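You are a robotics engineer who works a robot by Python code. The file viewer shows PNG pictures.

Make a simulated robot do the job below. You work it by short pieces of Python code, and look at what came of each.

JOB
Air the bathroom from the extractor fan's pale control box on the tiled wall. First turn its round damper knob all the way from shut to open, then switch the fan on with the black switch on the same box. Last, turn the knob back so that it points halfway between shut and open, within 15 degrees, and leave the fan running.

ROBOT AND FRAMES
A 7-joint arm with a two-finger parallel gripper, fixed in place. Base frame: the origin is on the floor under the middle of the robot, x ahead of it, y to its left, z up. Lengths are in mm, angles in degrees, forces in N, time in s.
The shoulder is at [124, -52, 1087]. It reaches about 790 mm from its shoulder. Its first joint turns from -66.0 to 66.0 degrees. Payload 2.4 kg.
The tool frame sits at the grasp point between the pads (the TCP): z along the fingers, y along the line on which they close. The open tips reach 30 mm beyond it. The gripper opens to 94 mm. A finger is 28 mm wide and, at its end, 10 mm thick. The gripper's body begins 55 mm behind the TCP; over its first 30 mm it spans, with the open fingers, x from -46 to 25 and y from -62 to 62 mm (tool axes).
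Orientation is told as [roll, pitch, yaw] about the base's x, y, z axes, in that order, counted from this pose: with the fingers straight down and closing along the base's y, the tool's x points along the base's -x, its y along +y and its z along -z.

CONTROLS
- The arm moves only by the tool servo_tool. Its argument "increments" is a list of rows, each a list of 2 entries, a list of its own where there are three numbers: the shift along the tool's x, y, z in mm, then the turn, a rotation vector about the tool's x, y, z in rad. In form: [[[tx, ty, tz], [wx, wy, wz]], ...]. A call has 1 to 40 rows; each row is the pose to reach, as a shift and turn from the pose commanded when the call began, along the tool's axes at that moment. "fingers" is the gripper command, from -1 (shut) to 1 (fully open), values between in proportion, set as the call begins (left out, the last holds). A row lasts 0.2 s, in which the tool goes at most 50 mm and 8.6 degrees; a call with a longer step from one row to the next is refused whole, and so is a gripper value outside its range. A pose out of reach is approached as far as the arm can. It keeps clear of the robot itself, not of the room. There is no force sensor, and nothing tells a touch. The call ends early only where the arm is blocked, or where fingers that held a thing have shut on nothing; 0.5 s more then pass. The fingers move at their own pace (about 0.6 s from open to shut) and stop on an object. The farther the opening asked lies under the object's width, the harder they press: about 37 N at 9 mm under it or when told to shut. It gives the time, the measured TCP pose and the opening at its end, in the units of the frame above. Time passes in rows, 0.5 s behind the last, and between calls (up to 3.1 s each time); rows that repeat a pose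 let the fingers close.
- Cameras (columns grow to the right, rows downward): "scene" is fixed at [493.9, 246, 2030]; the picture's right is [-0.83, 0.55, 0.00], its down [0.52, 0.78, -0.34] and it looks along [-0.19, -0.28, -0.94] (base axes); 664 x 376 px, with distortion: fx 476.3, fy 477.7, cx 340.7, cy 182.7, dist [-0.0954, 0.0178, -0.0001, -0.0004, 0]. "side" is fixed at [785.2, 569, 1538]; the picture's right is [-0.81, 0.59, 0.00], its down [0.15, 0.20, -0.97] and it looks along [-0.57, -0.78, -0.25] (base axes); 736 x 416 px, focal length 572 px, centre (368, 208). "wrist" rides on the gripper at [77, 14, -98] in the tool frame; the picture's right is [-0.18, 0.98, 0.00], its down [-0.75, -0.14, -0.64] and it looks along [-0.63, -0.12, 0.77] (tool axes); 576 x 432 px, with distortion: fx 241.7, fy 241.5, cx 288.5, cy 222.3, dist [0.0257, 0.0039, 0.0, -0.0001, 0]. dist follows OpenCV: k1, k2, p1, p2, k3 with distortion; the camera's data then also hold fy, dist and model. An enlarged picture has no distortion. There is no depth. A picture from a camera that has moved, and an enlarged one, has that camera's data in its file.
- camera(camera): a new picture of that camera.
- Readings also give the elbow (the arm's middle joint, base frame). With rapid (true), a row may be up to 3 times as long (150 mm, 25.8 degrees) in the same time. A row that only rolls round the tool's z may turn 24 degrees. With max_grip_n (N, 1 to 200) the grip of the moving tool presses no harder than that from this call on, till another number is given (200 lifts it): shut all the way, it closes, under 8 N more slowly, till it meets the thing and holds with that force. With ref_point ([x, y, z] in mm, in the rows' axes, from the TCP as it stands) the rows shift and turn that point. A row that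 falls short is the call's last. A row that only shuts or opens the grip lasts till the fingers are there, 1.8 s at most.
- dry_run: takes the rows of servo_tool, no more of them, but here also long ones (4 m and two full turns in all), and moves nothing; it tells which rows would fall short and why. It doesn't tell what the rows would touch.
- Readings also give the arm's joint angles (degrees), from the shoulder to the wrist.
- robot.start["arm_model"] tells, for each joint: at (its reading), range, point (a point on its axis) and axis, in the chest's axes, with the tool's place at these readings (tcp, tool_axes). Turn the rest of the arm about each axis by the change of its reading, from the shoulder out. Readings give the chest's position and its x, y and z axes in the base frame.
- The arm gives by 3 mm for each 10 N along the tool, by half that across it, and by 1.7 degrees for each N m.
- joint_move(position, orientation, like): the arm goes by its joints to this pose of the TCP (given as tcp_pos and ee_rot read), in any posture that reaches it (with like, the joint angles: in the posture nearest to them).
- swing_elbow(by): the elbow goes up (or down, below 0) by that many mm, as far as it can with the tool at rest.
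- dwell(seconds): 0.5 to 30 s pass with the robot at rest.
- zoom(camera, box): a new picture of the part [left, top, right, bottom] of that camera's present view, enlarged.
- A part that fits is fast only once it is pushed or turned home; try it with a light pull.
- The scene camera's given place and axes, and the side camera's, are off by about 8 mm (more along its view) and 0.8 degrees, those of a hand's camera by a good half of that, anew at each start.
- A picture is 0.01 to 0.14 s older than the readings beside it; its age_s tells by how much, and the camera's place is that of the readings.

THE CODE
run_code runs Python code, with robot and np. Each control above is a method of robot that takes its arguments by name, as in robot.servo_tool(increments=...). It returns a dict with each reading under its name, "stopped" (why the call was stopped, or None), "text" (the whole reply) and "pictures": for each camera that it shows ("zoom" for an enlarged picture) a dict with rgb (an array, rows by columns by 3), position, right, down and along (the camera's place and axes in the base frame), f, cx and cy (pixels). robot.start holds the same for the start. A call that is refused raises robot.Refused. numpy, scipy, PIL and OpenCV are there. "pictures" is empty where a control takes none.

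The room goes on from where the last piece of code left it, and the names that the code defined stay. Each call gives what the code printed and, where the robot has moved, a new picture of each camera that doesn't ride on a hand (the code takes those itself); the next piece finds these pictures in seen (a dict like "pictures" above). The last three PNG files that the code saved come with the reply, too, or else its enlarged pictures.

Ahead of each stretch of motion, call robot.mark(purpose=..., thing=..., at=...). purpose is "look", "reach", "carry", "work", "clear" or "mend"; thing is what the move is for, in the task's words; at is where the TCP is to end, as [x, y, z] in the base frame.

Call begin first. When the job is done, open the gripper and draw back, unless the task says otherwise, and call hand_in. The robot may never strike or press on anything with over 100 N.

Request:
begin()

```text
The code runs in /workdir/runs/start0.
time_s: 0.0
tcp_pos: [410.7, -45.6, 1285.6]
ee_rot: [0.0, 0.0, -0.1]
width: 94.3
joint angles: [22.6, -23.7, 0.1, 80.1, 0.0, 99.8, 1.1]
elbow: [150.3, -50.5, 1411.6]
chest position: [0.4, -0.9, 1120.0]
chest axes: [[1.0, 0.0, 0.0], [0.0, 1.0, 0.0], [0.0, 0.0, 1.0]]
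at 0 s; pictures: scene, side
```

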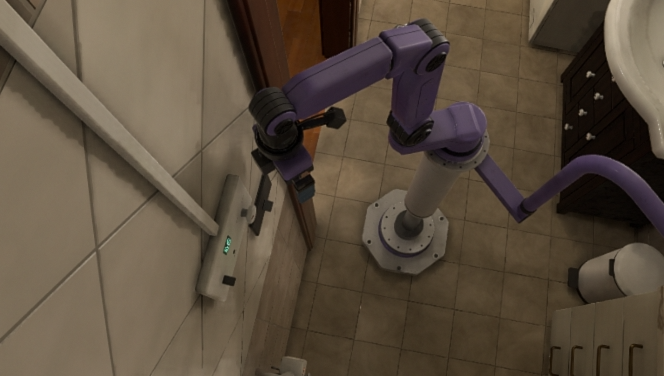

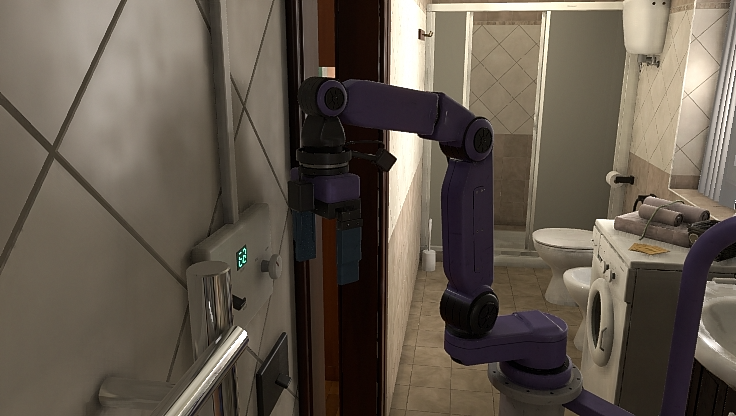

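```python
from PIL import Image
import json
print({k:v for k,v in robot.start.items() if k!='pictures'})
for k,p in robot.start['pictures'].items(): print(k,{a:b for a,b in p.items() if a!='rgb'})
z1=robot.zoom(camera='scene',box=[180,160,310,320])
z2=robot.zoom(camera='side',box=[170,190,310,340])
w=robot.camera(camera='wrist')
print(z1['text']);print(z2['text']);print(w['text'])
Image.fromarray(z1['pictures']['zoom']['rgb']).save('a.png')
Image.fromarray(z2['pictures']['zoom']['rgb']).save('b.png')
Image.fromarray(w['pictures']['wrist']['rgb']).save('c.png')
```

```text
{'stopped': None, 'text': 'time_s: 0.0\ntcp_pos: [410.7, -45.6, 1285.6]\nee_rot: [0.0, 0.0, -0.1]\nwidth: 94.3\njoint angles: [22.6, -23.7, 0.1, 80.1, 0.0, 99.8, 1.1]\nelbow: [150.3, -50.5, 1411.6]\nchest position: [0.4, -0.9, 1120.0]\nchest axes: [[1.0, 0.0, 0.0], [0.0, 1.0, 0.0], [0.0, 0.0, 1.0]]', 'time_s': 0.0, 'tcp_pos': [410.7, -45.6, 1285.6], 'ee_rot': [0.0, 0.0, -0.1], 'width': 94.3, 'joint angles': [22.6, -23.7, 0.1, 80.1, 0.0, 99.8, 1.1], 'elbow': [150.3, -50.5, 1411.6], 'chest position': [0.4, -0.9, 1120.0], 'chest axes': [[1.0, 0.0, 0.0], [0.0, 1.0, 0.0], [0.0, 0.0, 1.0]], 'arm_model': {'at': [22.62, -23.69, 0.09, 80.11, 0.0, 99.8, 1.07], 'range': [[-64.0, 64.0], [-129.0, 129.0], [-84.0, 118.0], [2.0, 147.0], [-164.0, 164.0], [-115.0, 115.0], [-172.0, 172.0]], 'point': [[0.0, 0.0, -113.0], [123.7, -51.5, -33.0], [123.7, -51.5, 0.0], [150.7, -51.0, 291.2], [230.9, -49.5, 331.9], [411.0, -46.2, 363.0], [411.0, -46.2, 300.0]], 'axis': [[0.0, 0.0, -1.0], [0.0, 0.0, -1.0], [-0.0187, 0.9998, 0.0], [-0.0187, 0.9998, 0.0], [0.9853, 0.0185, 0.1701], [-0.0187, 0.9998, -0.0001], [-0.0001, -0.0001, -1.0]], 'slides': [False, False, False, False, False, False, False], 'tcp': [411.0, -46.2, 165.0], 'tool_axes':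 [[-1.0, -0.0001, 0.0001], [-0.0001, 1.0, -0.0001], [-0.0001, -0.0001, -1.0]]}}
scene {'position': array([ 493.9,  246. , 2030. ]), 'right': array([-0.8327,  0.5537,  0.    ]), 'down': array([ 0.521 ,  0.7836, -0.3383]), 'along': array([-0.1873, -0.2817, -0.941 ]), 'f': 476.3, 'cx': 340.7, 'cy': 182.7, 'fy': 477.7, 'dist': array([-0.0954,  0.0178, -0.0001, -0.0004,  0.    ]), 'model': 'radial', 'age_s': 0.031}
wrist {'position': array([ 333.8,  -31.1, 1383. ]), 'right': array([1.848e-01, 9.828e-01, 1.000e-04]), 'down': array([ 0.7528, -0.1416,  0.6428]), 'along': array([ 0.6317, -0.1187, -0.7661]), 'f': 241.7, 'cx': 288.5, 'cy': 222.3, 'fy': 241.5, 'dist': array([ 0.0257,  0.0039,  0.    , -0.0001,  0.    ]), 'model': 'radial', 'age_s': 0.031}
side {'position': array([ 785.2,  569. , 1538. ]), 'right': array([-0.8075,  0.5898,  0.    ]), 'down': array([ 0.1476,  0.202 , -0.9682]), 'along': array([-0.5711, -0.7818, -0.2502]), 'f': 571.5, 'cx': 368.0, 'cy': 208.0, 'age_s': 0.025}
2.32 times; it has an f, cx and cy of its own
2.77 times; it has an f, cx and cy of its own
taken
at 0 s; pictures: a.png, b.png, c.png
```

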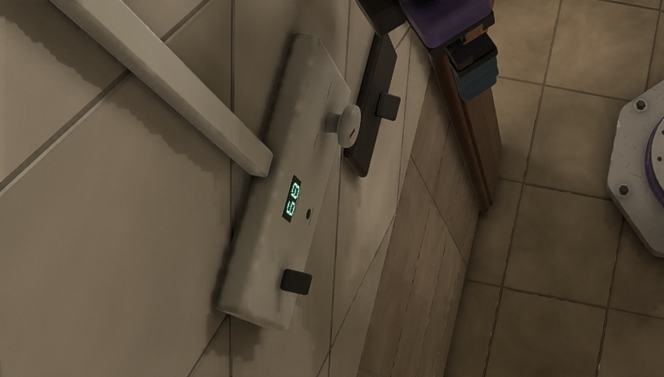

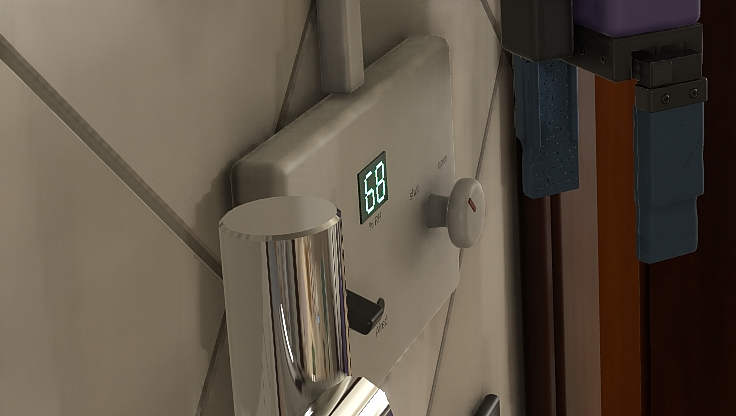

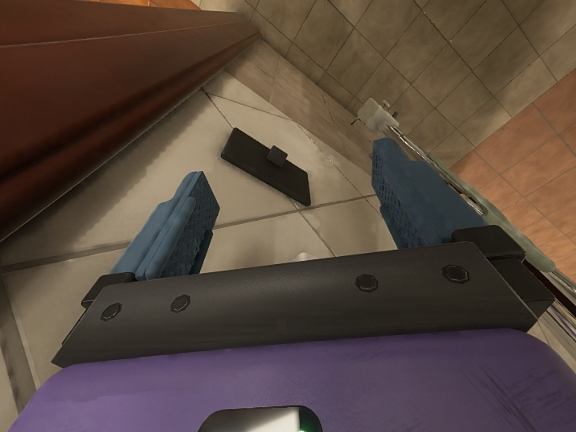

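```python
def zoom(cam,box,name=None):
    z=robot.zoom(camera=cam,box=box)['pictures']['zoom']
    if name: Image.fromarray(z['rgb']).save(name)
    return z
A=zoom('scene',[205,175,275,240],'a.png')
B=zoom('side',[235,235,300,300],'b.png')
C=zoom('side',[205,270,275,335],'c.png')
for p in (A,B,C): print({a:b for a,b in p.items() if a!='rgb'})
```

```text
{'position': array([ 493.9,  246. , 2030. ]), 'right': array([-0.8327,  0.5537,  0.    ]), 'down': array([ 0.521 ,  0.7836, -0.3383]), 'along': array([-0.1873, -0.2817, -0.941 ]), 'f': 2744.0, 'cx': 915.9, 'cy': 44.2, 'age_s': 0.031}
{'position': array([ 785.2,  569. , 1538. ]), 'right': array([-0.8075,  0.5898,  0.    ]), 'down': array([ 0.1476,  0.202 , -0.9682]), 'along': array([-0.5711, -0.7818, -0.2502]), 'f': 3657.4, 'cx': 1011.2, 'cy': -172.8, 'age_s': 0.025}
{'position': array([ 785.2,  569. , 1538. ]), 'right': array([-0.8075,  0.5898,  0.    ]), 'down': array([ 0.1476,  0.202 , -0.9682]), 'along': array([-0.5711, -0.7818, -0.2502]), 'f': 3657.4, 'cx': 1187.2, 'cy': -396.8, 'age_s': 0.025}
at 0 s; pictures: a.png, b.png, c.png
```

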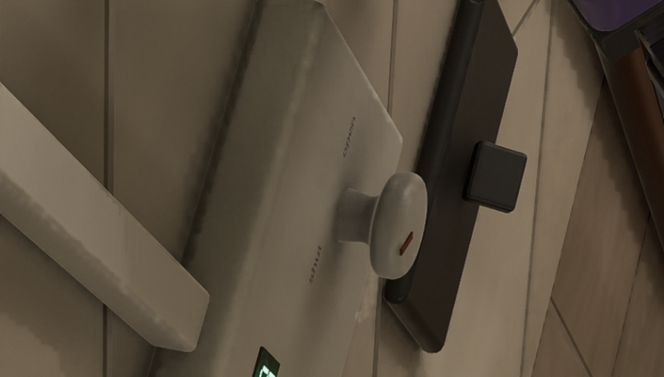

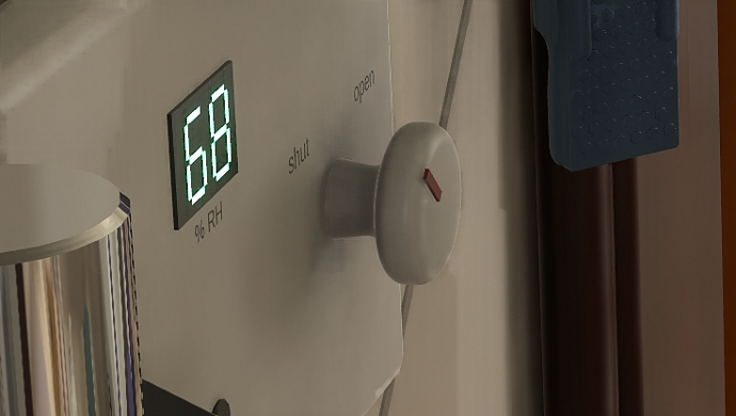

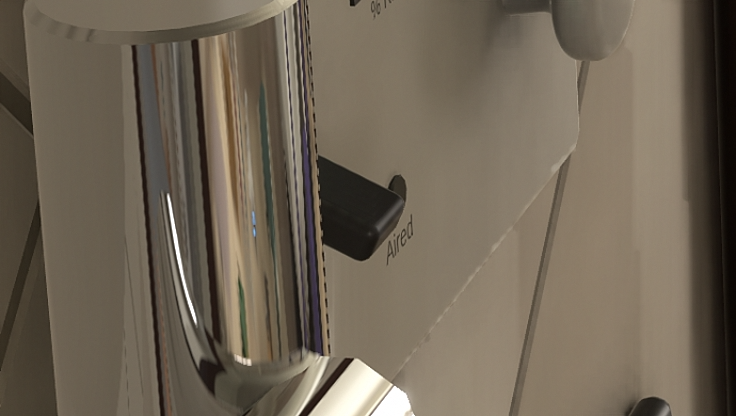

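```python
D=zoom('scene',[190,230,260,305],'a.png')
print({a:b for a,b in D.items() if a!='rgb'})
import cv2
def ray(p,u,v):
    fy=p.get('fy',p['f'])
    if 'dist' in p:
        K=np.array([[p['f'],0,p['cx']],[0,fy,p['cy']],[0,0,1]])
        x,y=cv2.undistortPoints(np.array([[[u,v]]],float),K,np.array(p['dist']))[0,0]
    else: x,y=(u-p['cx'])/p['f'],(v-p['cy'])/fy
    d=x*np.array(p['right'])+y*np.array(p['down'])+np.array(p['along'])
    return np.array(p['position'],float),d/np.linalg.norm(d)
def tri(*rs):
    M=np.zeros((3,3));b=np.zeros(3)
    for o,d in rs:
        P=np.eye(3)-np.outer(d,d);M+=P;b+=P@o
    X=np.linalg.solve(M,b)
    return X.round(1),[round(float(np.linalg.norm((np.eye(3)-np.outer(d,d))@(X-o))),1) for o,d in rs]
def proj(p,X):
    d=np.array(X,float)-p['position'];x=d@p['right']/(d@p['along']);y=d@p['down']/(d@p['along'])
    if 'dist' in p:
        k1,k2,p1,p2,k3=p['dist'];r=x*x+y*y;s=1+k1*r+k2*r*r+k3*r**3
        x,y=x*s+2*p1*x*y+p2*(r+2*x*x),y*s+p1*(r+2*y*y)+2*p2*x*y
    return np.array([p['cx']+p['f']*x,p['cy']+p.get('fy',p['f'])*y])
print('mark',tri(ray(A,406,243),ray(B,432,185)))
print('shut',tri(ray(A,315,265),ray(B,299,156)))
print('open',tri(ray(A,350,137),ray(B,364,86)))
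print('disp tr',tri(ray(A,261,347),ray(B,232,60)))
print('corner br',tri(ray(A,402,140),ray(B,401,360)))
```

```text
{'position': array([ 493.9,  246. , 2030. ]), 'right': array([-0.8327,  0.5537,  0.    ]), 'down': array([ 0.521 ,  0.7836, -0.3383]), 'along': array([-0.1873, -0.2817, -0.941 ]), 'f': 2343.1, 'cx': 907.5, 'cy': -232.7, 'age_s': 0.031}
mark (array([4.9880e+02, 3.0000e-01, 1.3082e+03]), [1.2, 1.2])
shut (array([ 522.2,   -4.9, 1317.2]), [1.2, 1.2])
open (array([ 496.5,  -30.7, 1318.3]), [1.2, 1.2])
disp tr (array([ 543.2,   16.1, 1344.9]), [1.1, 1.1])
corner br (array([ 484.1,  -45.9, 1254.8]), [1.1, 1.1])
at 0 s; pictures: a.png
```

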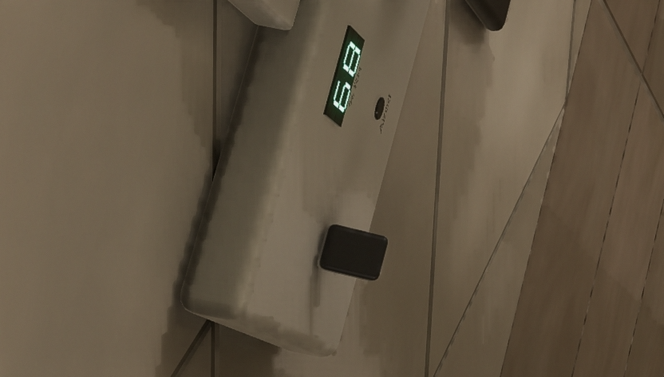

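```python
np.set_printoptions(suppress=True,precision=3,linewidth=150)
pts={}
pts['disp tr']=tri(ray(D,349,26),ray(B,232,60))
pts['disp tl']=tri(ray(D,324,112),ray(B,169,113))
pts['disp bl']=tri(ray(D,341,126),ray(B,176,230))
pts['disp br']=tri(ray(D,365,42),ray(B,238,173))
pts['lamp']=tri(ray(D,380,108),ray(C,398,188))
pts['aired']=tri(ray(D,385,114),ray(C,400,241))
pts['sw tip r']=tri(ray(D,386,239),ray(C,402,199))
pts['sw tip l']=tri(ray(D,376,279),ray(C,372,230))
pts['shut']=tri(ray(A,315,265),ray(B,299,156))
pts['open']=tri(ray(A,350,137),ray(B,364,86))
for k,v in pts.items(): print(k,v)
P=np.array([pts[k][0] for k in ['disp tr','disp tl','disp bl','disp br','lamp','aired','shut','open']])
u,s,vt=np.linalg.svd(P-P.mean(0));print(vt,s,P.mean(0))
E=zoom('side',[60,230,320,416],'a.png')
F=zoom('scene',[150,230,400,376],'b.png')
G=zoom('side',[255,245,295,285],'c.png')
```

```text
disp tr (array([ 543.1,   16.2, 1344.9]), [1.2, 1.2])
disp tl (array([ 562.2,   34.6, 1344.3]), [1.5, 1.5])
disp bl (array([ 562.1,   35. , 1324.2]), [1.7, 1.7])
disp br (array([ 543.1,   16.5, 1324.7]), [1.4, 1.4])
lamp (array([ 552.3,   25.6, 1286.4]), [1.5, 1.5])
aired (array([ 552.5,   25.4, 1276.6]), [1.4, 1.4])
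sw tip r (array([ 569.4,   67.3, 1303.6]), [1.6, 1.6])
sw tip l (array([ 578.1,   76.1, 1303.8]), [1.8, 1.8])
shut (array([ 522.2,   -4.9, 1317.2]), [1.2, 1.2])
open (array([ 496.5,  -30.7, 1318.3]), [1.2, 1.2])
[[-0.707 -0.707  0.038]
 [ 0.029  0.025  0.999]
 [-0.707  0.707  0.003]] [83.598 64.815  0.554] [ 541.75    14.713 1317.075]
at 0 s; pictures: a.png, b.png, c.png
```

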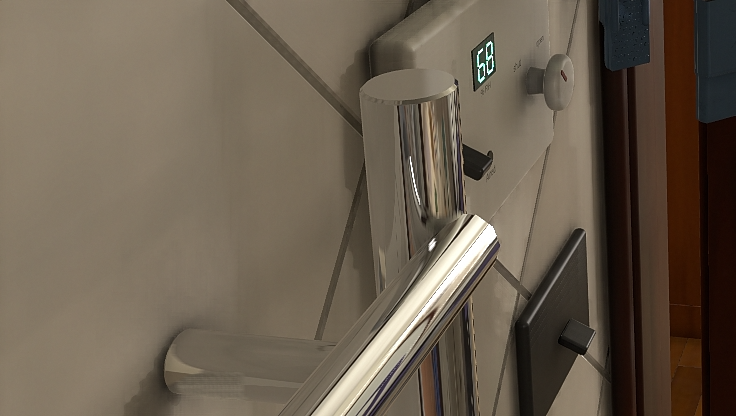

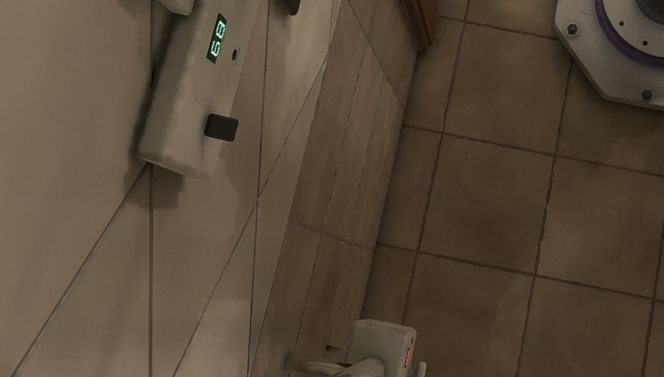

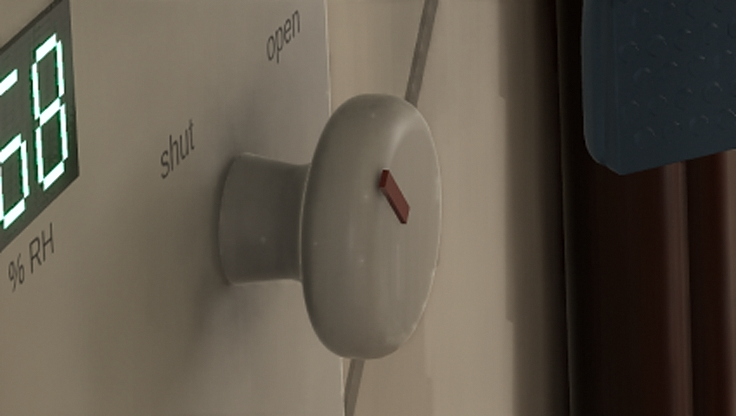

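```python
n=np.array([-1,1,0])/2**.5; r=np.array([-1,-1,0])/2**.5; Z=np.array([0,0,1.])
P0=P.mean(0)
def W(X): X=np.array(X,float); return np.array([(X-P0)@r,(X-P0)@n,X[2]]).round(1)
def Bs(a,b,z): X=P0+a*r+b*n; X[2]=z; return X
def onpl(ry,h=0):
    o,d=ry; t=((P0+h*n-o)@n)/(d@n); return o+t*d
for k,v in pts.items(): print(k,W(v[0]))
print('stem base side',W(onpl(ray(G,238,218))),'scene',W(onpl(ray(A,345,214))))
print('head centre',W(tri(ray(A,398,225),ray(G,371,227))[0]))
print('mark out',W(tri(ray(A,402,253),ray(G,385,177))[0]),'mark in',W(tri(ray(A,412,233),ray(G,407,216))[0]))
print('box back corner', W(tri(ray(D,183,303),ray(z2['pictures']['zoom'],232,165))[0]))
for h in (-25,-30,-35): print('rail mount',h,W(onpl(ray(E,182,360),h)))
print('other sw',W(tri(ray(A,527,156),ray(E,595,333))[0]))
print('tcp',W(robot.start['tcp_pos']))
H=zoom('scene',[245,130,335,210],'a.png')
I=zoom('side',[280,190,380,290],'b.png')
t=np.array(robot.start['tcp_pos'])
for sy in (1,-1):
  for sx in (1,-1):
    for yy in (47.15,57.15):
        X=t+[14*sx,sy*yy,-30]; print(sy,sx,yy,proj(H,X),proj(I,X))
```

```text
disp tr [  -2.     0.1 1344.9]
disp tl [ -28.5   -0.4 1344.3]
disp bl [ -28.7   -0.  1324.2]
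disp br [  -2.2    0.3 1324.7]
lamp [ -15.2    0.2 1286.4]
aired [ -15.2   -0.  1276.6]
sw tip r [ -56.7   17.6 1303.6]
sw tip l [ -69.1   17.7 1303.8]
shut [  27.7   -0.  1317.2]
open [  64.1   -0.1 1318.3]
stem base side [  42.1   -0.  1304.2] scene [  48.1    0.  1297.6]
head centre [  46.6   15.3 1302.2]
mark out [  36.7   20.6 1311.9] mark in [  44.5   20.2 1304.5]
box back corner [ -91.6  -17.7 1367.7]
rail mount -25 [-228.2  -25.  1304.9]
rail mount -30 [-221.3  -30.  1300.1]
rail mount -35 [-214.5  -35.  1295.3]
other sw [ 128.     4.3 1104.7]
tcp [ 135.3   50.  1285.6]
1 1 47.15 [356.55  342.928] [382.247 423.439]
1 1 57.15 [371.145 364.974] [400.351 434.005]
1 -1 47.15 [421.902 302.292] [458.387 402.522]
1 -1 57.15 [436.63  324.054] [476.911 412.631]
-1 1 47.15 [223.748 142.333] [229.058 334.031]
-1 1 57.15 [210.157 121.805] [214.466 325.515]
-1 -1 47.15 [287.866 104.227] [301.292 316.784]
-1 -1 57.15 [274.146  83.954] [286.294 308.598]
at 0 s; pictures: a.png, b.png
```

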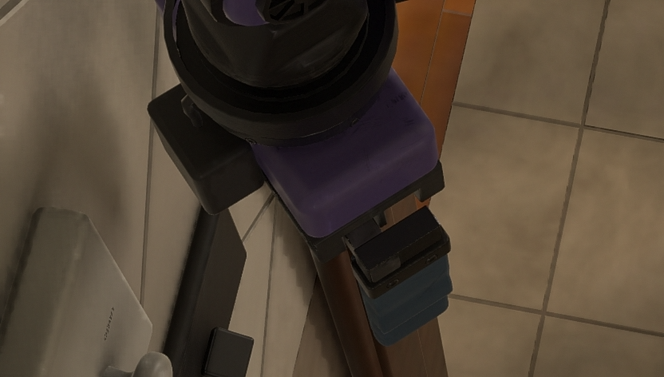

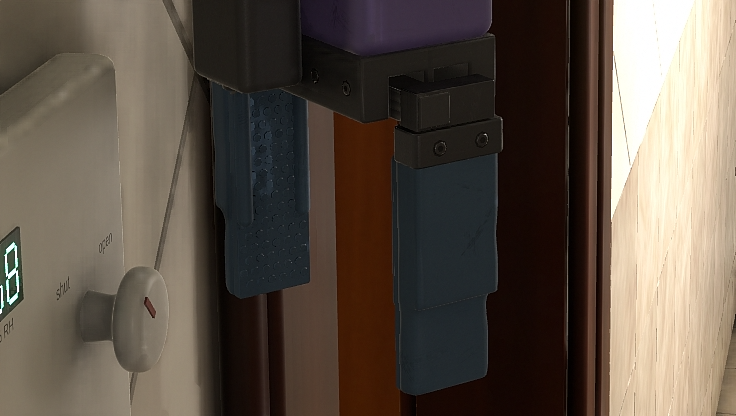

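```python
from scipy.spatial.transform import Rotation as Ro, Slerp
Xt,e=tri(ray(H,414,328),ray(I,450.5,386)); nom=t+[0,57.15,-30]
off=nom-Xt; print(Xt,e,nom,off,off@r,off@n)
# wrist check of the tips
pw=w['pictures']['wrist']
for sy in (1,-1):
  for sx in (1,-1):
    for yy in (47.15,57.15):
        X=t+[14*sx,sy*yy,-30]; print(sy,sx,yy,proj(pw,X))
R0=np.diag([-1.,1,-1])
def Rof(e): return Ro.from_euler('xyz',e,degrees=True).as_matrix()@R0
def Eof(R): return Ro.from_matrix(R@R0.T).as_euler('xyz',degrees=True)
def Rw(roll,pitch=0):
    z=-n; x=-Z; y=np.cross(z,x)
    return Ro.from_rotvec(r*np.radians(pitch)).as_matrix()@np.c_[x,y,z]@Ro.from_euler('z',roll,degrees=True).as_matrix()
cur=dict(p=t.copy(),R=Rof(robot.start['ee_rot']))
def rows(poses):
    return [[list(map(float,cur['R'].T@(p-cur['p']))),list(map(float,Ro.from_matrix(cur['R'].T@R).as_rotvec()))] for p,R in poses]
K=Bs(46.6,0,1302.2)+off
print('knob base',K, Rw(-45)[:,0]@r)
def ease(s): return s*s*(3-2*s)
def bez(ps,s):
    ps=[np.array(p,float) for p in ps]
    while len(ps)>1: ps=[a*(1-s)+b*s for a,b in zip(ps,ps[1:])]
    return ps[0]
def path(ps,Ra,Rb,N):
    sl=Slerp([0,1],Ro.from_matrix([Ra,Rb]))
    return [(bez(ps,ease(i/N)),sl(ease(i/N)).as_matrix()) for i in range(1,N+1)]
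pre=K+85*n
pl=path([cur['p'],cur['p']+50*n,pre+30*n,pre],cur['R'],Rw(-45),18)
print(robot.dry_run(increments=rows(pl))['text'])
print(robot.dry_run(increments=rows(pl+[(K+35*n,Rw(-45)),(K+35*n,Rw(0)),(K+35*n,Rw(55)),(K+65*n,Rw(45)),(K+35*n-110*r-25*Z,Rw(0))])))
# clearance of hand corners from wall
cs=[np.array([x,y,z]) for x in(-14,14) for y in(-60,60) for z in (30,)]+[np.array([x,y,z]) for x in(-46,25) for y in(-62,62) for z in (-55,-85)]+[np.array([-80,0,-60]),np.array([-80,0,-110])]
for p,R in pl:
    q=np.array([W(p+R@c-off) for c in cs]); print(W(p-off),q[q[:,1].argmin()])
```

```text
[ 405.9   11.4 1266.4] [0.3, 0.3] [ 410.7    11.55 1255.6 ] [  4.8    0.15 -10.8 ] -3.5001785668734158 -3.2880465325174564
1 1 47.15 [366.89  193.314]
1 1 57.15 [383.527 190.754]
1 -1 47.15 [368.036 151.072]
1 -1 57.15 [386.97  147.704]
-1 1 47.15 [223.152 215.244]
-1 1 57.15 [208.998 217.386]
-1 -1 47.15 [206.338 179.038]
-1 -1 57.15 [190.537 181.695]
knob base [ 513.599  -18.089 1291.4  ] 0.7071067811865475
every row is in reach
{'stopped': None, 'text': 'every row is in reach', 'every row is in reach': '', 'pictures': {}}
[ 138.8   54.6 1296.4] [ 150.2  -20.9 1352.5]
[ 138.5   58.3 1296.4] [ 149.9  -15.  1355.5]
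[ 137.4   63.8 1296.5] [ 148.8   -5.7 1360. ]
[ 134.8   70.4 1296.7] [ 146.2    6.4 1365.6]
[ 130.2   77.5 1296.9] [ 162.8   18.7 1283.5]
[ 123.4   84.4 1297.4] [ 156.    24.5 1290.5]
[ 114.6   90.6 1297.9] [ 147.2   30.3 1298.4]
[ 104.1   95.6 1298.6] [ 136.7   35.9 1306.7]
[  92.7   99.2 1299.3] [ 125.3   41.  1315.1]
[  81.3  101.  1300. ] [ 113.9   45.4 1323.2]
[  70.8  101.2 1300.7] [ 103.4   49.  1330.8]
[  62.   100.  1301.2] [  94.5   51.7 1337.4]
[  55.2   97.5 1301.7] [  87.8   53.6 1342.9]
[  50.6   94.4 1301.9] [  83.2   54.7 1347.3]
[  48.    91.  1302.1] [  80.6   55.1 1350.6]
[  46.9   87.9 1302.2] [  79.4   55.2 1352.8]
[  46.6   85.8 1302.2] [  79.1   55.1 1354.1]
[  46.6   85.  1302.2] [  79.1   55.  1354.5]
at 0 s; pictures: scene, side
```

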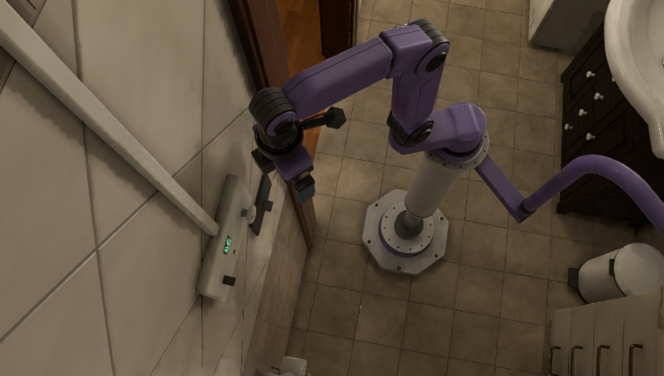

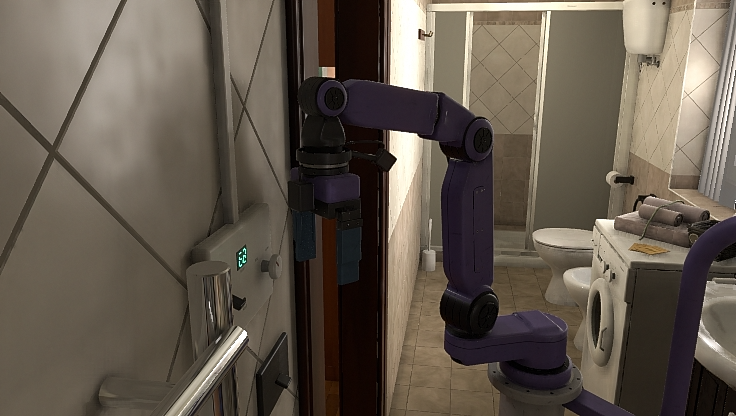

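```python
def go(poses,**kw):
    res=robot.servo_tool(increments=rows(poses),**kw)
    print(res['text'])
    if res['stopped']:
        print('STOPPED',res['stopped']); cur['p']=np.array(res['tcp_pos']);cur['R']=Rof(res['ee_rot'])
    else: cur['p'],cur['R']=np.array(poses[-1][0]),poses[-1][1]
    print('aim',cur['p'],'err',np.array(res['tcp_pos'])-cur['p'],np.degrees(Ro.from_matrix(cur['R'].T@Rof(res['ee_rot'])).as_rotvec()))
    return res
robot.mark(purpose='reach',thing='damper knob',at=list(map(float,K+35*n)))
res=go(pl,fingers=0.15)
w1=robot.camera(camera='wrist')['pictures']['wrist']; Image.fromarray(w1['rgb']).save('a.png')
print({a:b for a,b in w1.items() if a!='rgb'}, proj(w1,K+20*n))
A2=zoom('scene',[225,180,335,255],'b.png')
B2=zoom('side',[245,230,375,310],'c.png')
```

```text
time_s: 4.0
tcp_pos: [453.3, 41.9, 1292.2]
ee_rot: [-90.1, -44.8, 45.5]
width: 54.0
joint angles: [-9.1, -32.3, -5.3, 127.7, -92.1, 86.8, 77.4]
elbow: [133.9, 22.8, 1411.0]
joints allow a turn about the tool's z of: [90.0, -250.0]
chest position: [0.4, -0.9, 1120.0]
chest axes: [[1.0, 0.0, 0.0], [0.0, 1.0, 0.0], [0.0, 0.0, 1.0]]
aim [ 453.495   42.015 1291.4  ] err [-0.195 -0.115  0.8  ] [-0.253 -0.354 -0.2  ]
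{'position': array([ 352. ,   79.8, 1228. ]), 'right': array([ 0.58 ,  0.585, -0.567]), 'down': array([-0.151,  0.761,  0.631]), 'along': array([ 0.8  , -0.281,  0.53 ]), 'f': 241.7, 'cx': 288.5, 'cy': 222.3, 'fy': 241.5, 'dist': array([ 0.026,  0.004,  0.   , -0.   ,  0.   ]), 'model': 'radial', 'age_s': 0.017} [289.349 158.732]
at 4 s; pictures: scene, side, a.png, b.png, c.png
```

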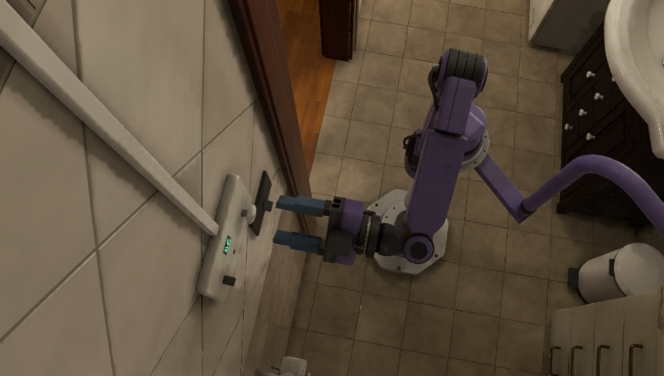

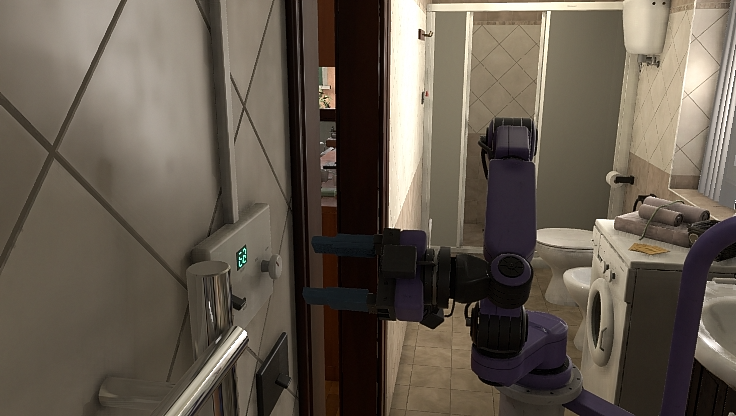

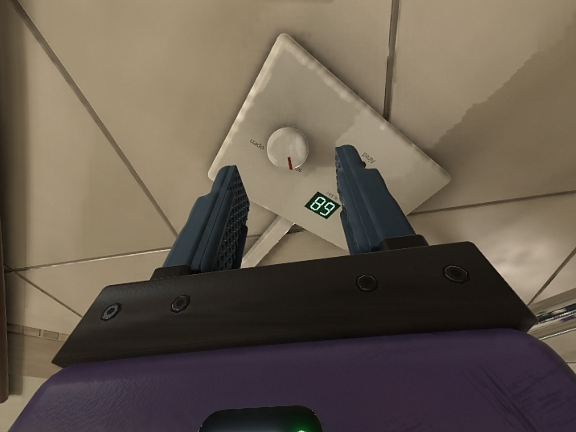

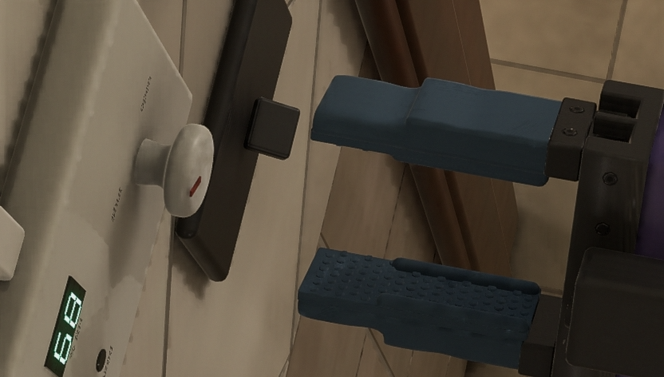

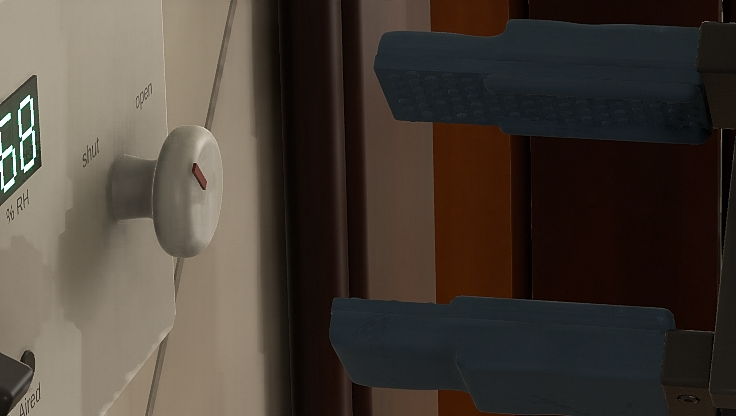

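```python
from PIL import ImageDraw
def overlay(p,lines,name,gain=1.6):
    im=Image.fromarray(np.clip(p['rgb']*gain,0,255).astype(np.uint8)); im=im.resize((im.width*2,im.height*2),Image.BICUBIC); d=ImageDraw.Draw(im)
    for L,c in lines: d.line([tuple(2*proj(p,X)) for X in L],fill=c,width=1)
    im.save(name)
def fing(res,o):
    p=np.array(res['tcp_pos']);R=Rof(res['ee_rot']);h=res['width']/2;L=[]
    for s in(1,-1):
        L.append(([p-o+R@np.array(c) for c in [(14,s*h,30),(14,s*(h+10),30),(-14,s*(h+10),30),(-14,s*h,30),(14,s*h,30),(14,s*h,0),(-14,s*h,0),(-14,s*h,30)]],'yellow'))
    return L
def circ(c,rad): return [c+rad*(np.cos(a)*r+np.sin(a)*Z) for a in np.linspace(0,2*np.pi,50)]
def knob(Kc): return [(circ(Kc,7.8),'cyan'),(circ(Kc+15.3*n,15),'lime'),([Kc,Kc+20*n],'red')]
overlay(A2,fing(res,off)+knob(K-off),'a.png');overlay(B2,fing(res,off)+knob(K-off),'b.png')
W1=zoom('wrist',[215,100,395,235]);overlay(W1,fing(res,0)+knob(K),'c.png',1.2)
```

```text
at 4 s; pictures: a.png, b.png, c.png
```

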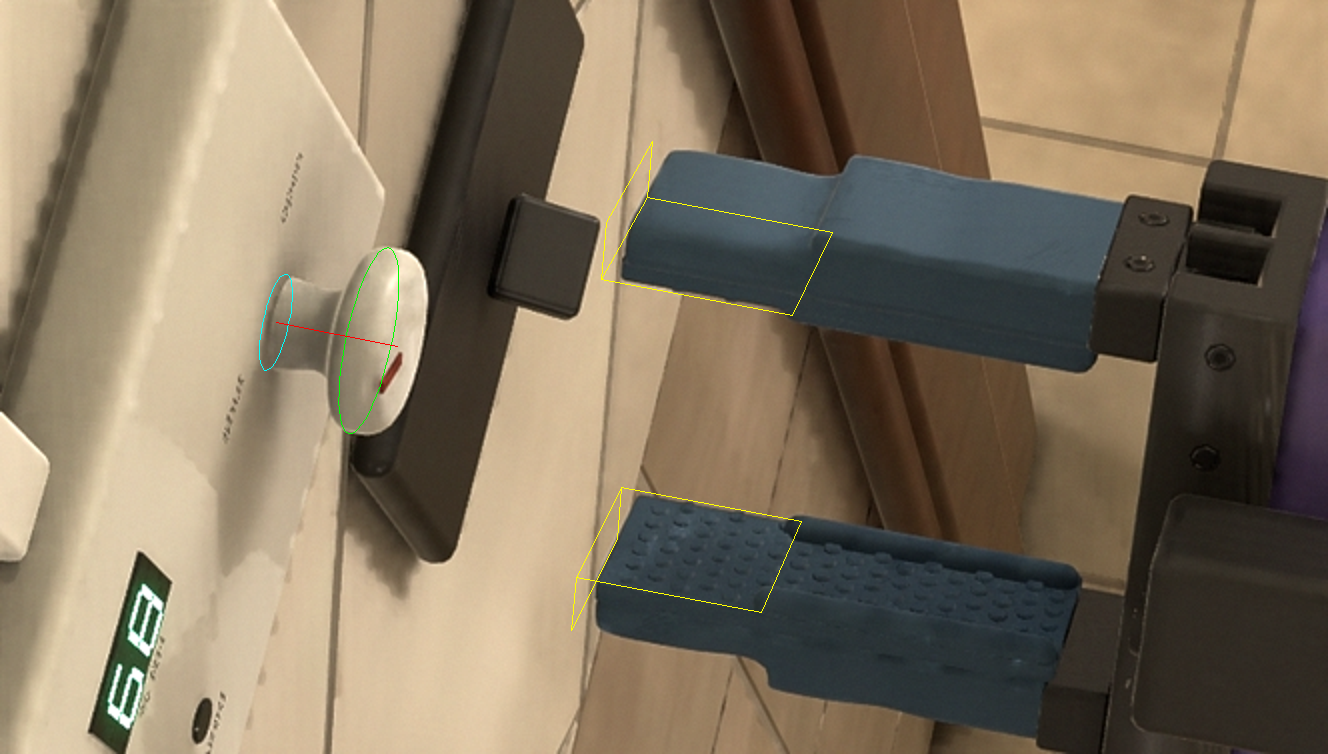

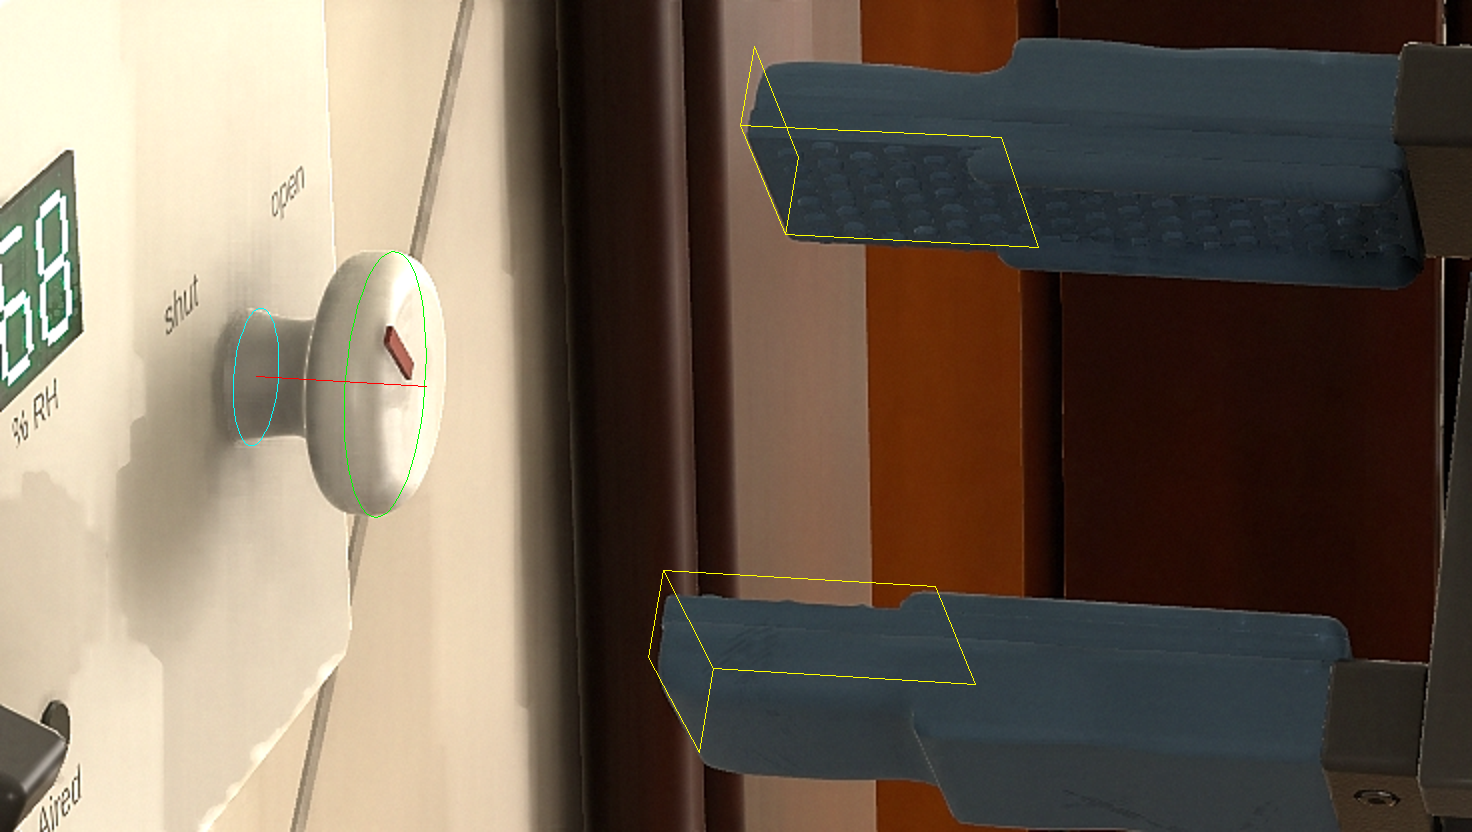

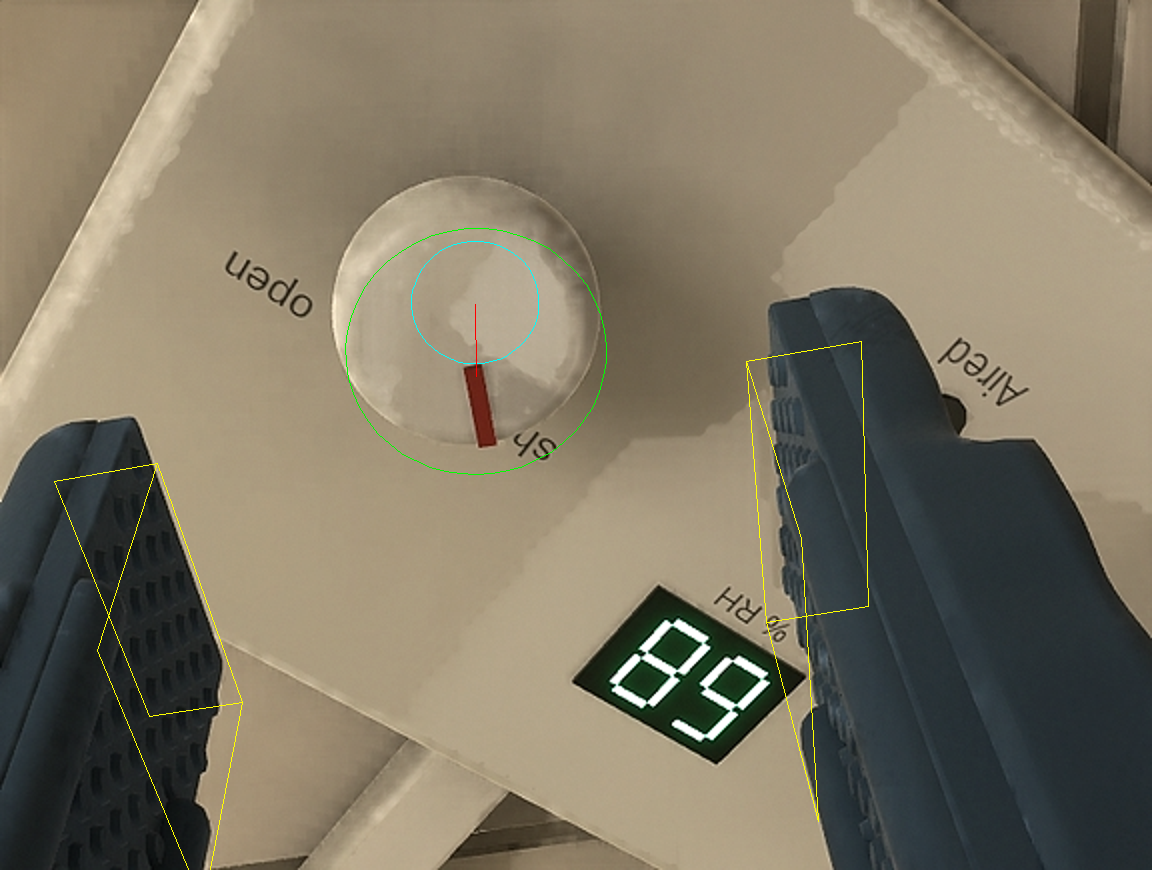

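```python
K=K-1.5*n+1.0*Z+0.4*r
off=K-Bs(46.6,0,1302.2)
g=K+35*n
robot.mark(purpose='reach',thing='damper knob',at=list(map(float,g)))
res=go(path([cur['p'],g],cur['R'],Rw(-62),6))
A3=zoom('scene',[215,185,295,240]);B3=zoom('side',[245,235,335,300])
overlay(A3,knob(K-off),'a.png');overlay(B3,knob(K-off),'b.png')
W2=zoom('wrist',[200,110,380,245],'c.png')
```

```text
time_s: 5.5
tcp_pos: [489.5, 5.7, 1291.8]
ee_rot: [-89.8, -28.2, 45.1]
width: 54.0
joint angles: [-3.0, -29.4, -2.6, 124.5, -96.6, 79.2, 60.7]
elbow: [144.0, 17.4, 1412.5]
joints allow a turn about the tool's z of: [110.0, -230.0]
chest position: [0.4, -0.9, 1120.0]
chest axes: [[1.0, 0.0, 0.0], [0.0, 1.0, 0.0], [0.0, 0.0, 1.0]]
aim [ 489.628    5.317 1292.4  ] err [-0.128  0.383 -0.6  ] [-0.247 -0.089  0.2  ]
at 6 s; pictures: scene, side, a.png, b.png, c.png
```

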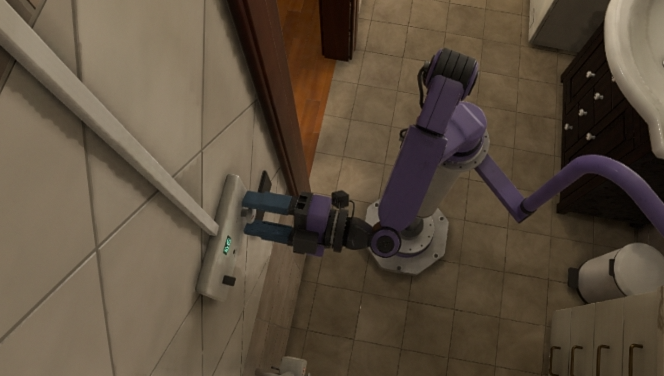

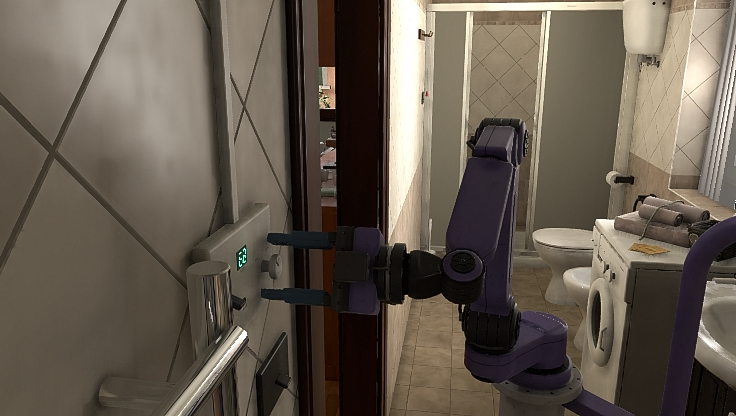

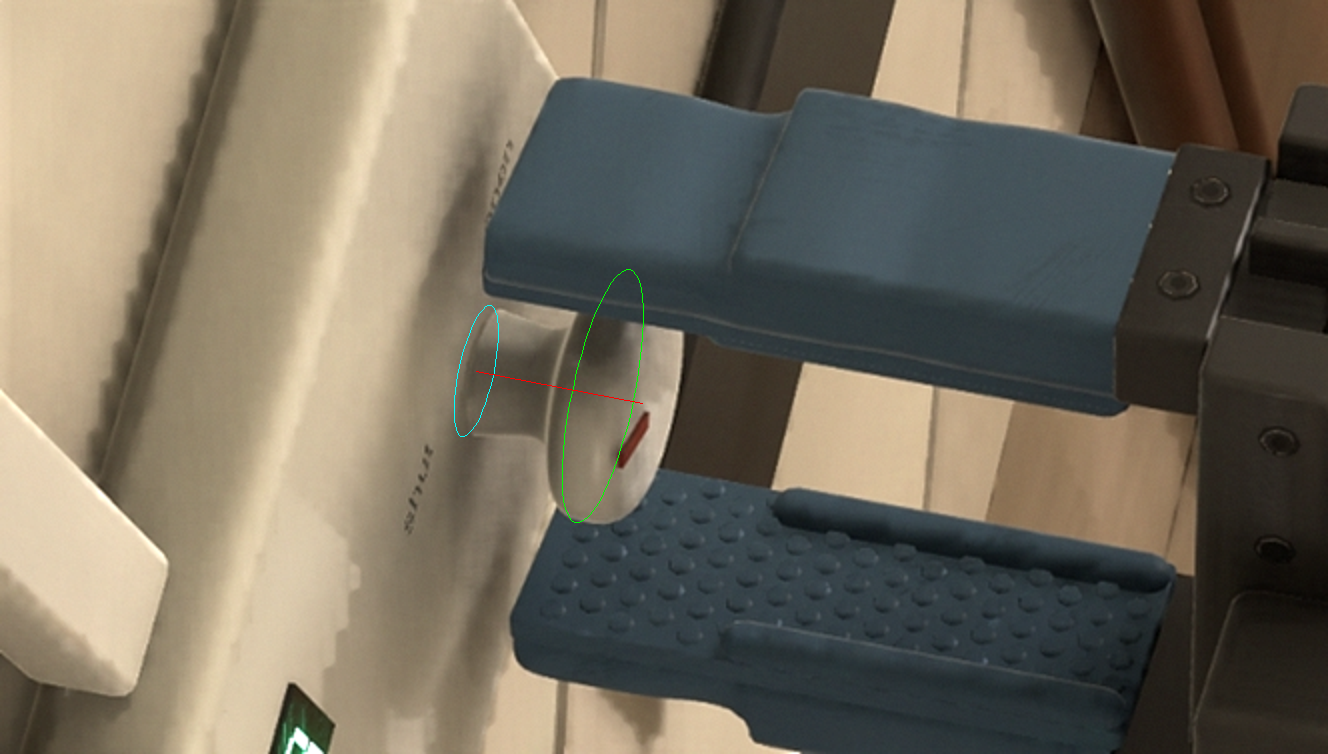

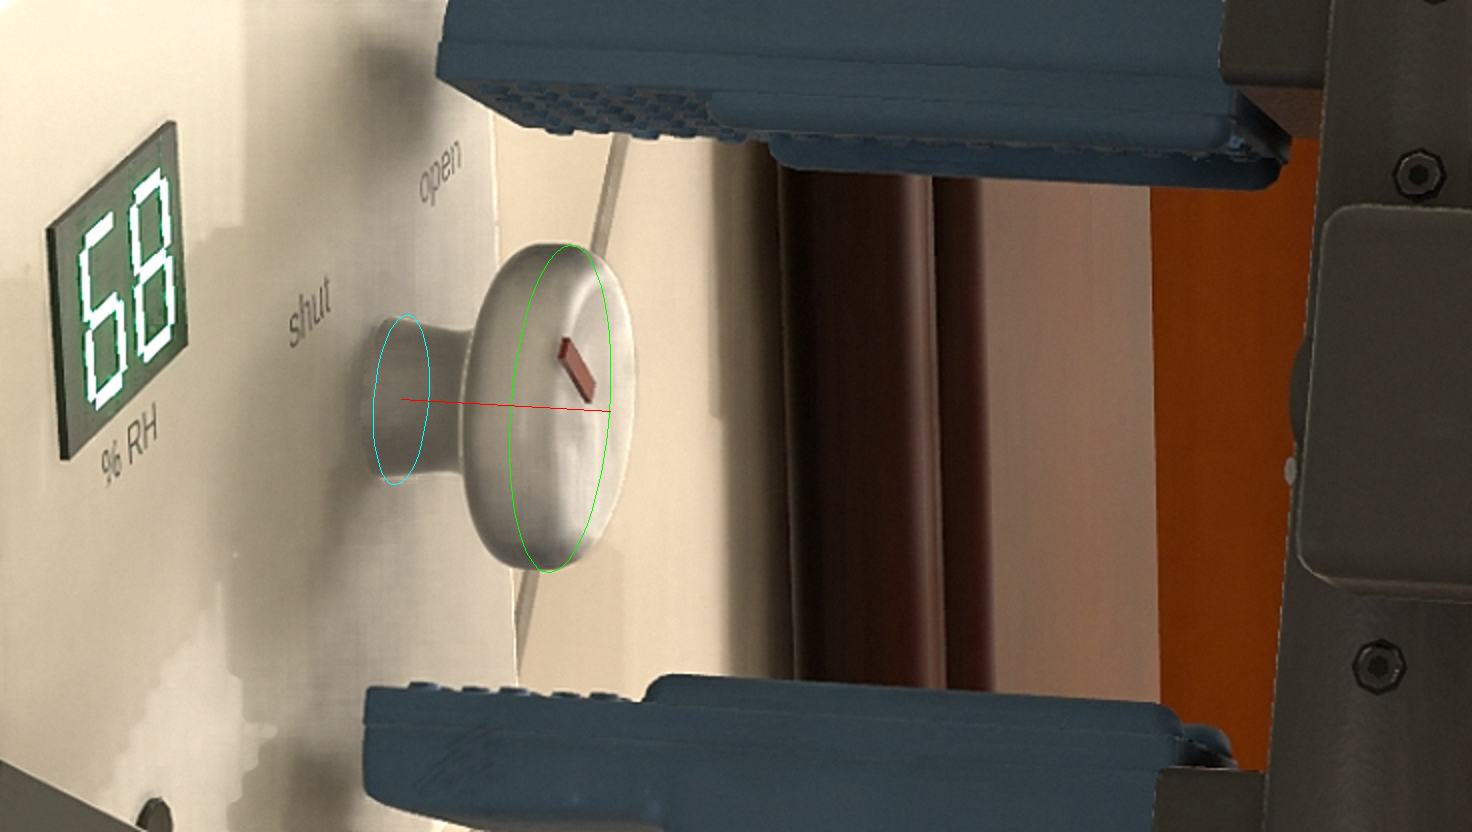

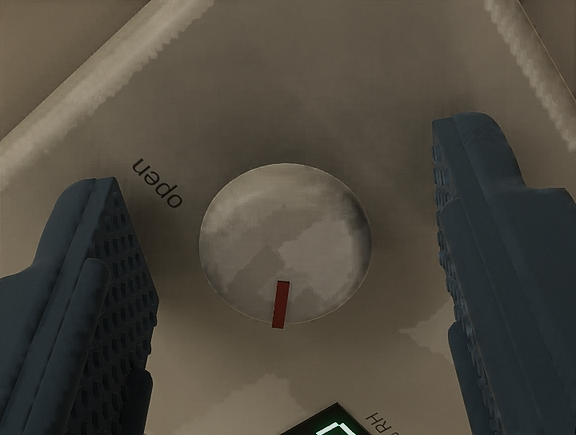

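```python
def markang(p,h=20.5,o=None):
    # direction of the red mark in the wall plane, clockwise from up
    im=p['rgb'].astype(float); m=(im[...,0]>1.9*im[...,1])&(im[...,0]>1.9*im[...,2])&(im[...,0]>30)
    Kc=K if o is None else K-o
    vs,us=np.nonzero(m); Q=[]
    for u_,v_ in zip(us,vs):
        oo,d=ray(p,u_,v_); X=oo+d*((Kc+h*n-oo)@n)/(d@n); q=[(X-Kc)@r,(X-Kc)[2]]
        if np.hypot(*q)<20: Q.append(q)
    Q=np.array(Q); c=Q.mean(0); v=np.linalg.svd(Q-c,full_matrices=False)[2][0]
    if v[1]<0: v=-v
    return round(float(np.degrees(np.arctan2(v[0],v[1]))),1),c,len(Q)
print(markang(W1),markang(W2))
res=go([(cur['p'],cur['R'])],fingers=-1,max_grip_n=18)
W3=zoom('wrist',[200,110,380,245],'a.png');print(markang(W3))
if 25<res['width']<33:
    robot.mark(purpose='work',thing='damper knob',at=list(map(float,g)))
    res=go(path([g,g],cur['R'],Rw(33),11))
    W4=zoom('wrist',[200,110,380,245],'b.png');print(markang(W4))
    A4=zoom('scene',[215,185,295,240],'c.png')
```

```text
(-44.6, array([-2.931,  2.108]), 350) (-44.8, array([-0.986,  2.784]), 526)
time_s: 7.5
tcp_pos: [489.6, 5.6, 1291.6]
ee_rot: [-89.8, -28.1, 45.0]
width: 30.0
joint angles: [-3.0, -29.4, -2.6, 124.5, -96.6, 79.2, 60.7]
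elbow: [144.0, 17.4, 1412.5]
joints allow a turn about the tool's z of: [110.0, -230.0]
chest position: [0.4, -0.9, 1120.0]
chest axes: [[1.0, 0.0, 0.0], [0.0, 1.0, 0.0], [0.0, 0.0, 1.0]]
aim [ 489.628    5.317 1292.4  ] err [-0.028  0.283 -0.8  ] [-0.2 -0.   0.1]
(-44.7, array([-0.907,  2.83 ]), 507)
time_s: 10.0
tcp_pos: [490.4, 6.3, 1291.7]
ee_rot: [89.8, -57.8, -134.7]
width: 30.0
joint angles: [-1.6, -31.5, -2.1, 124.2, -96.5, 79.7, 154.9]
elbow: [148.9, 12.5, 1412.1]
joints allow a turn about the tool's z of: [10.0, -320.0]
chest position: [0.4, -0.9, 1120.0]
chest axes: [[1.0, 0.0, 0.0], [0.0, 1.0, 0.0], [0.0, 0.0, 1.0]]
aim [ 489.628    5.317 1292.4  ] err [ 0.772  0.983 -0.7  ] [-0.053  0.16  -0.8  ]
(45.1, array([1.531, 0.277]), 439)
at 10 s; pictures: scene, side, a.png, b.png, c.png
```

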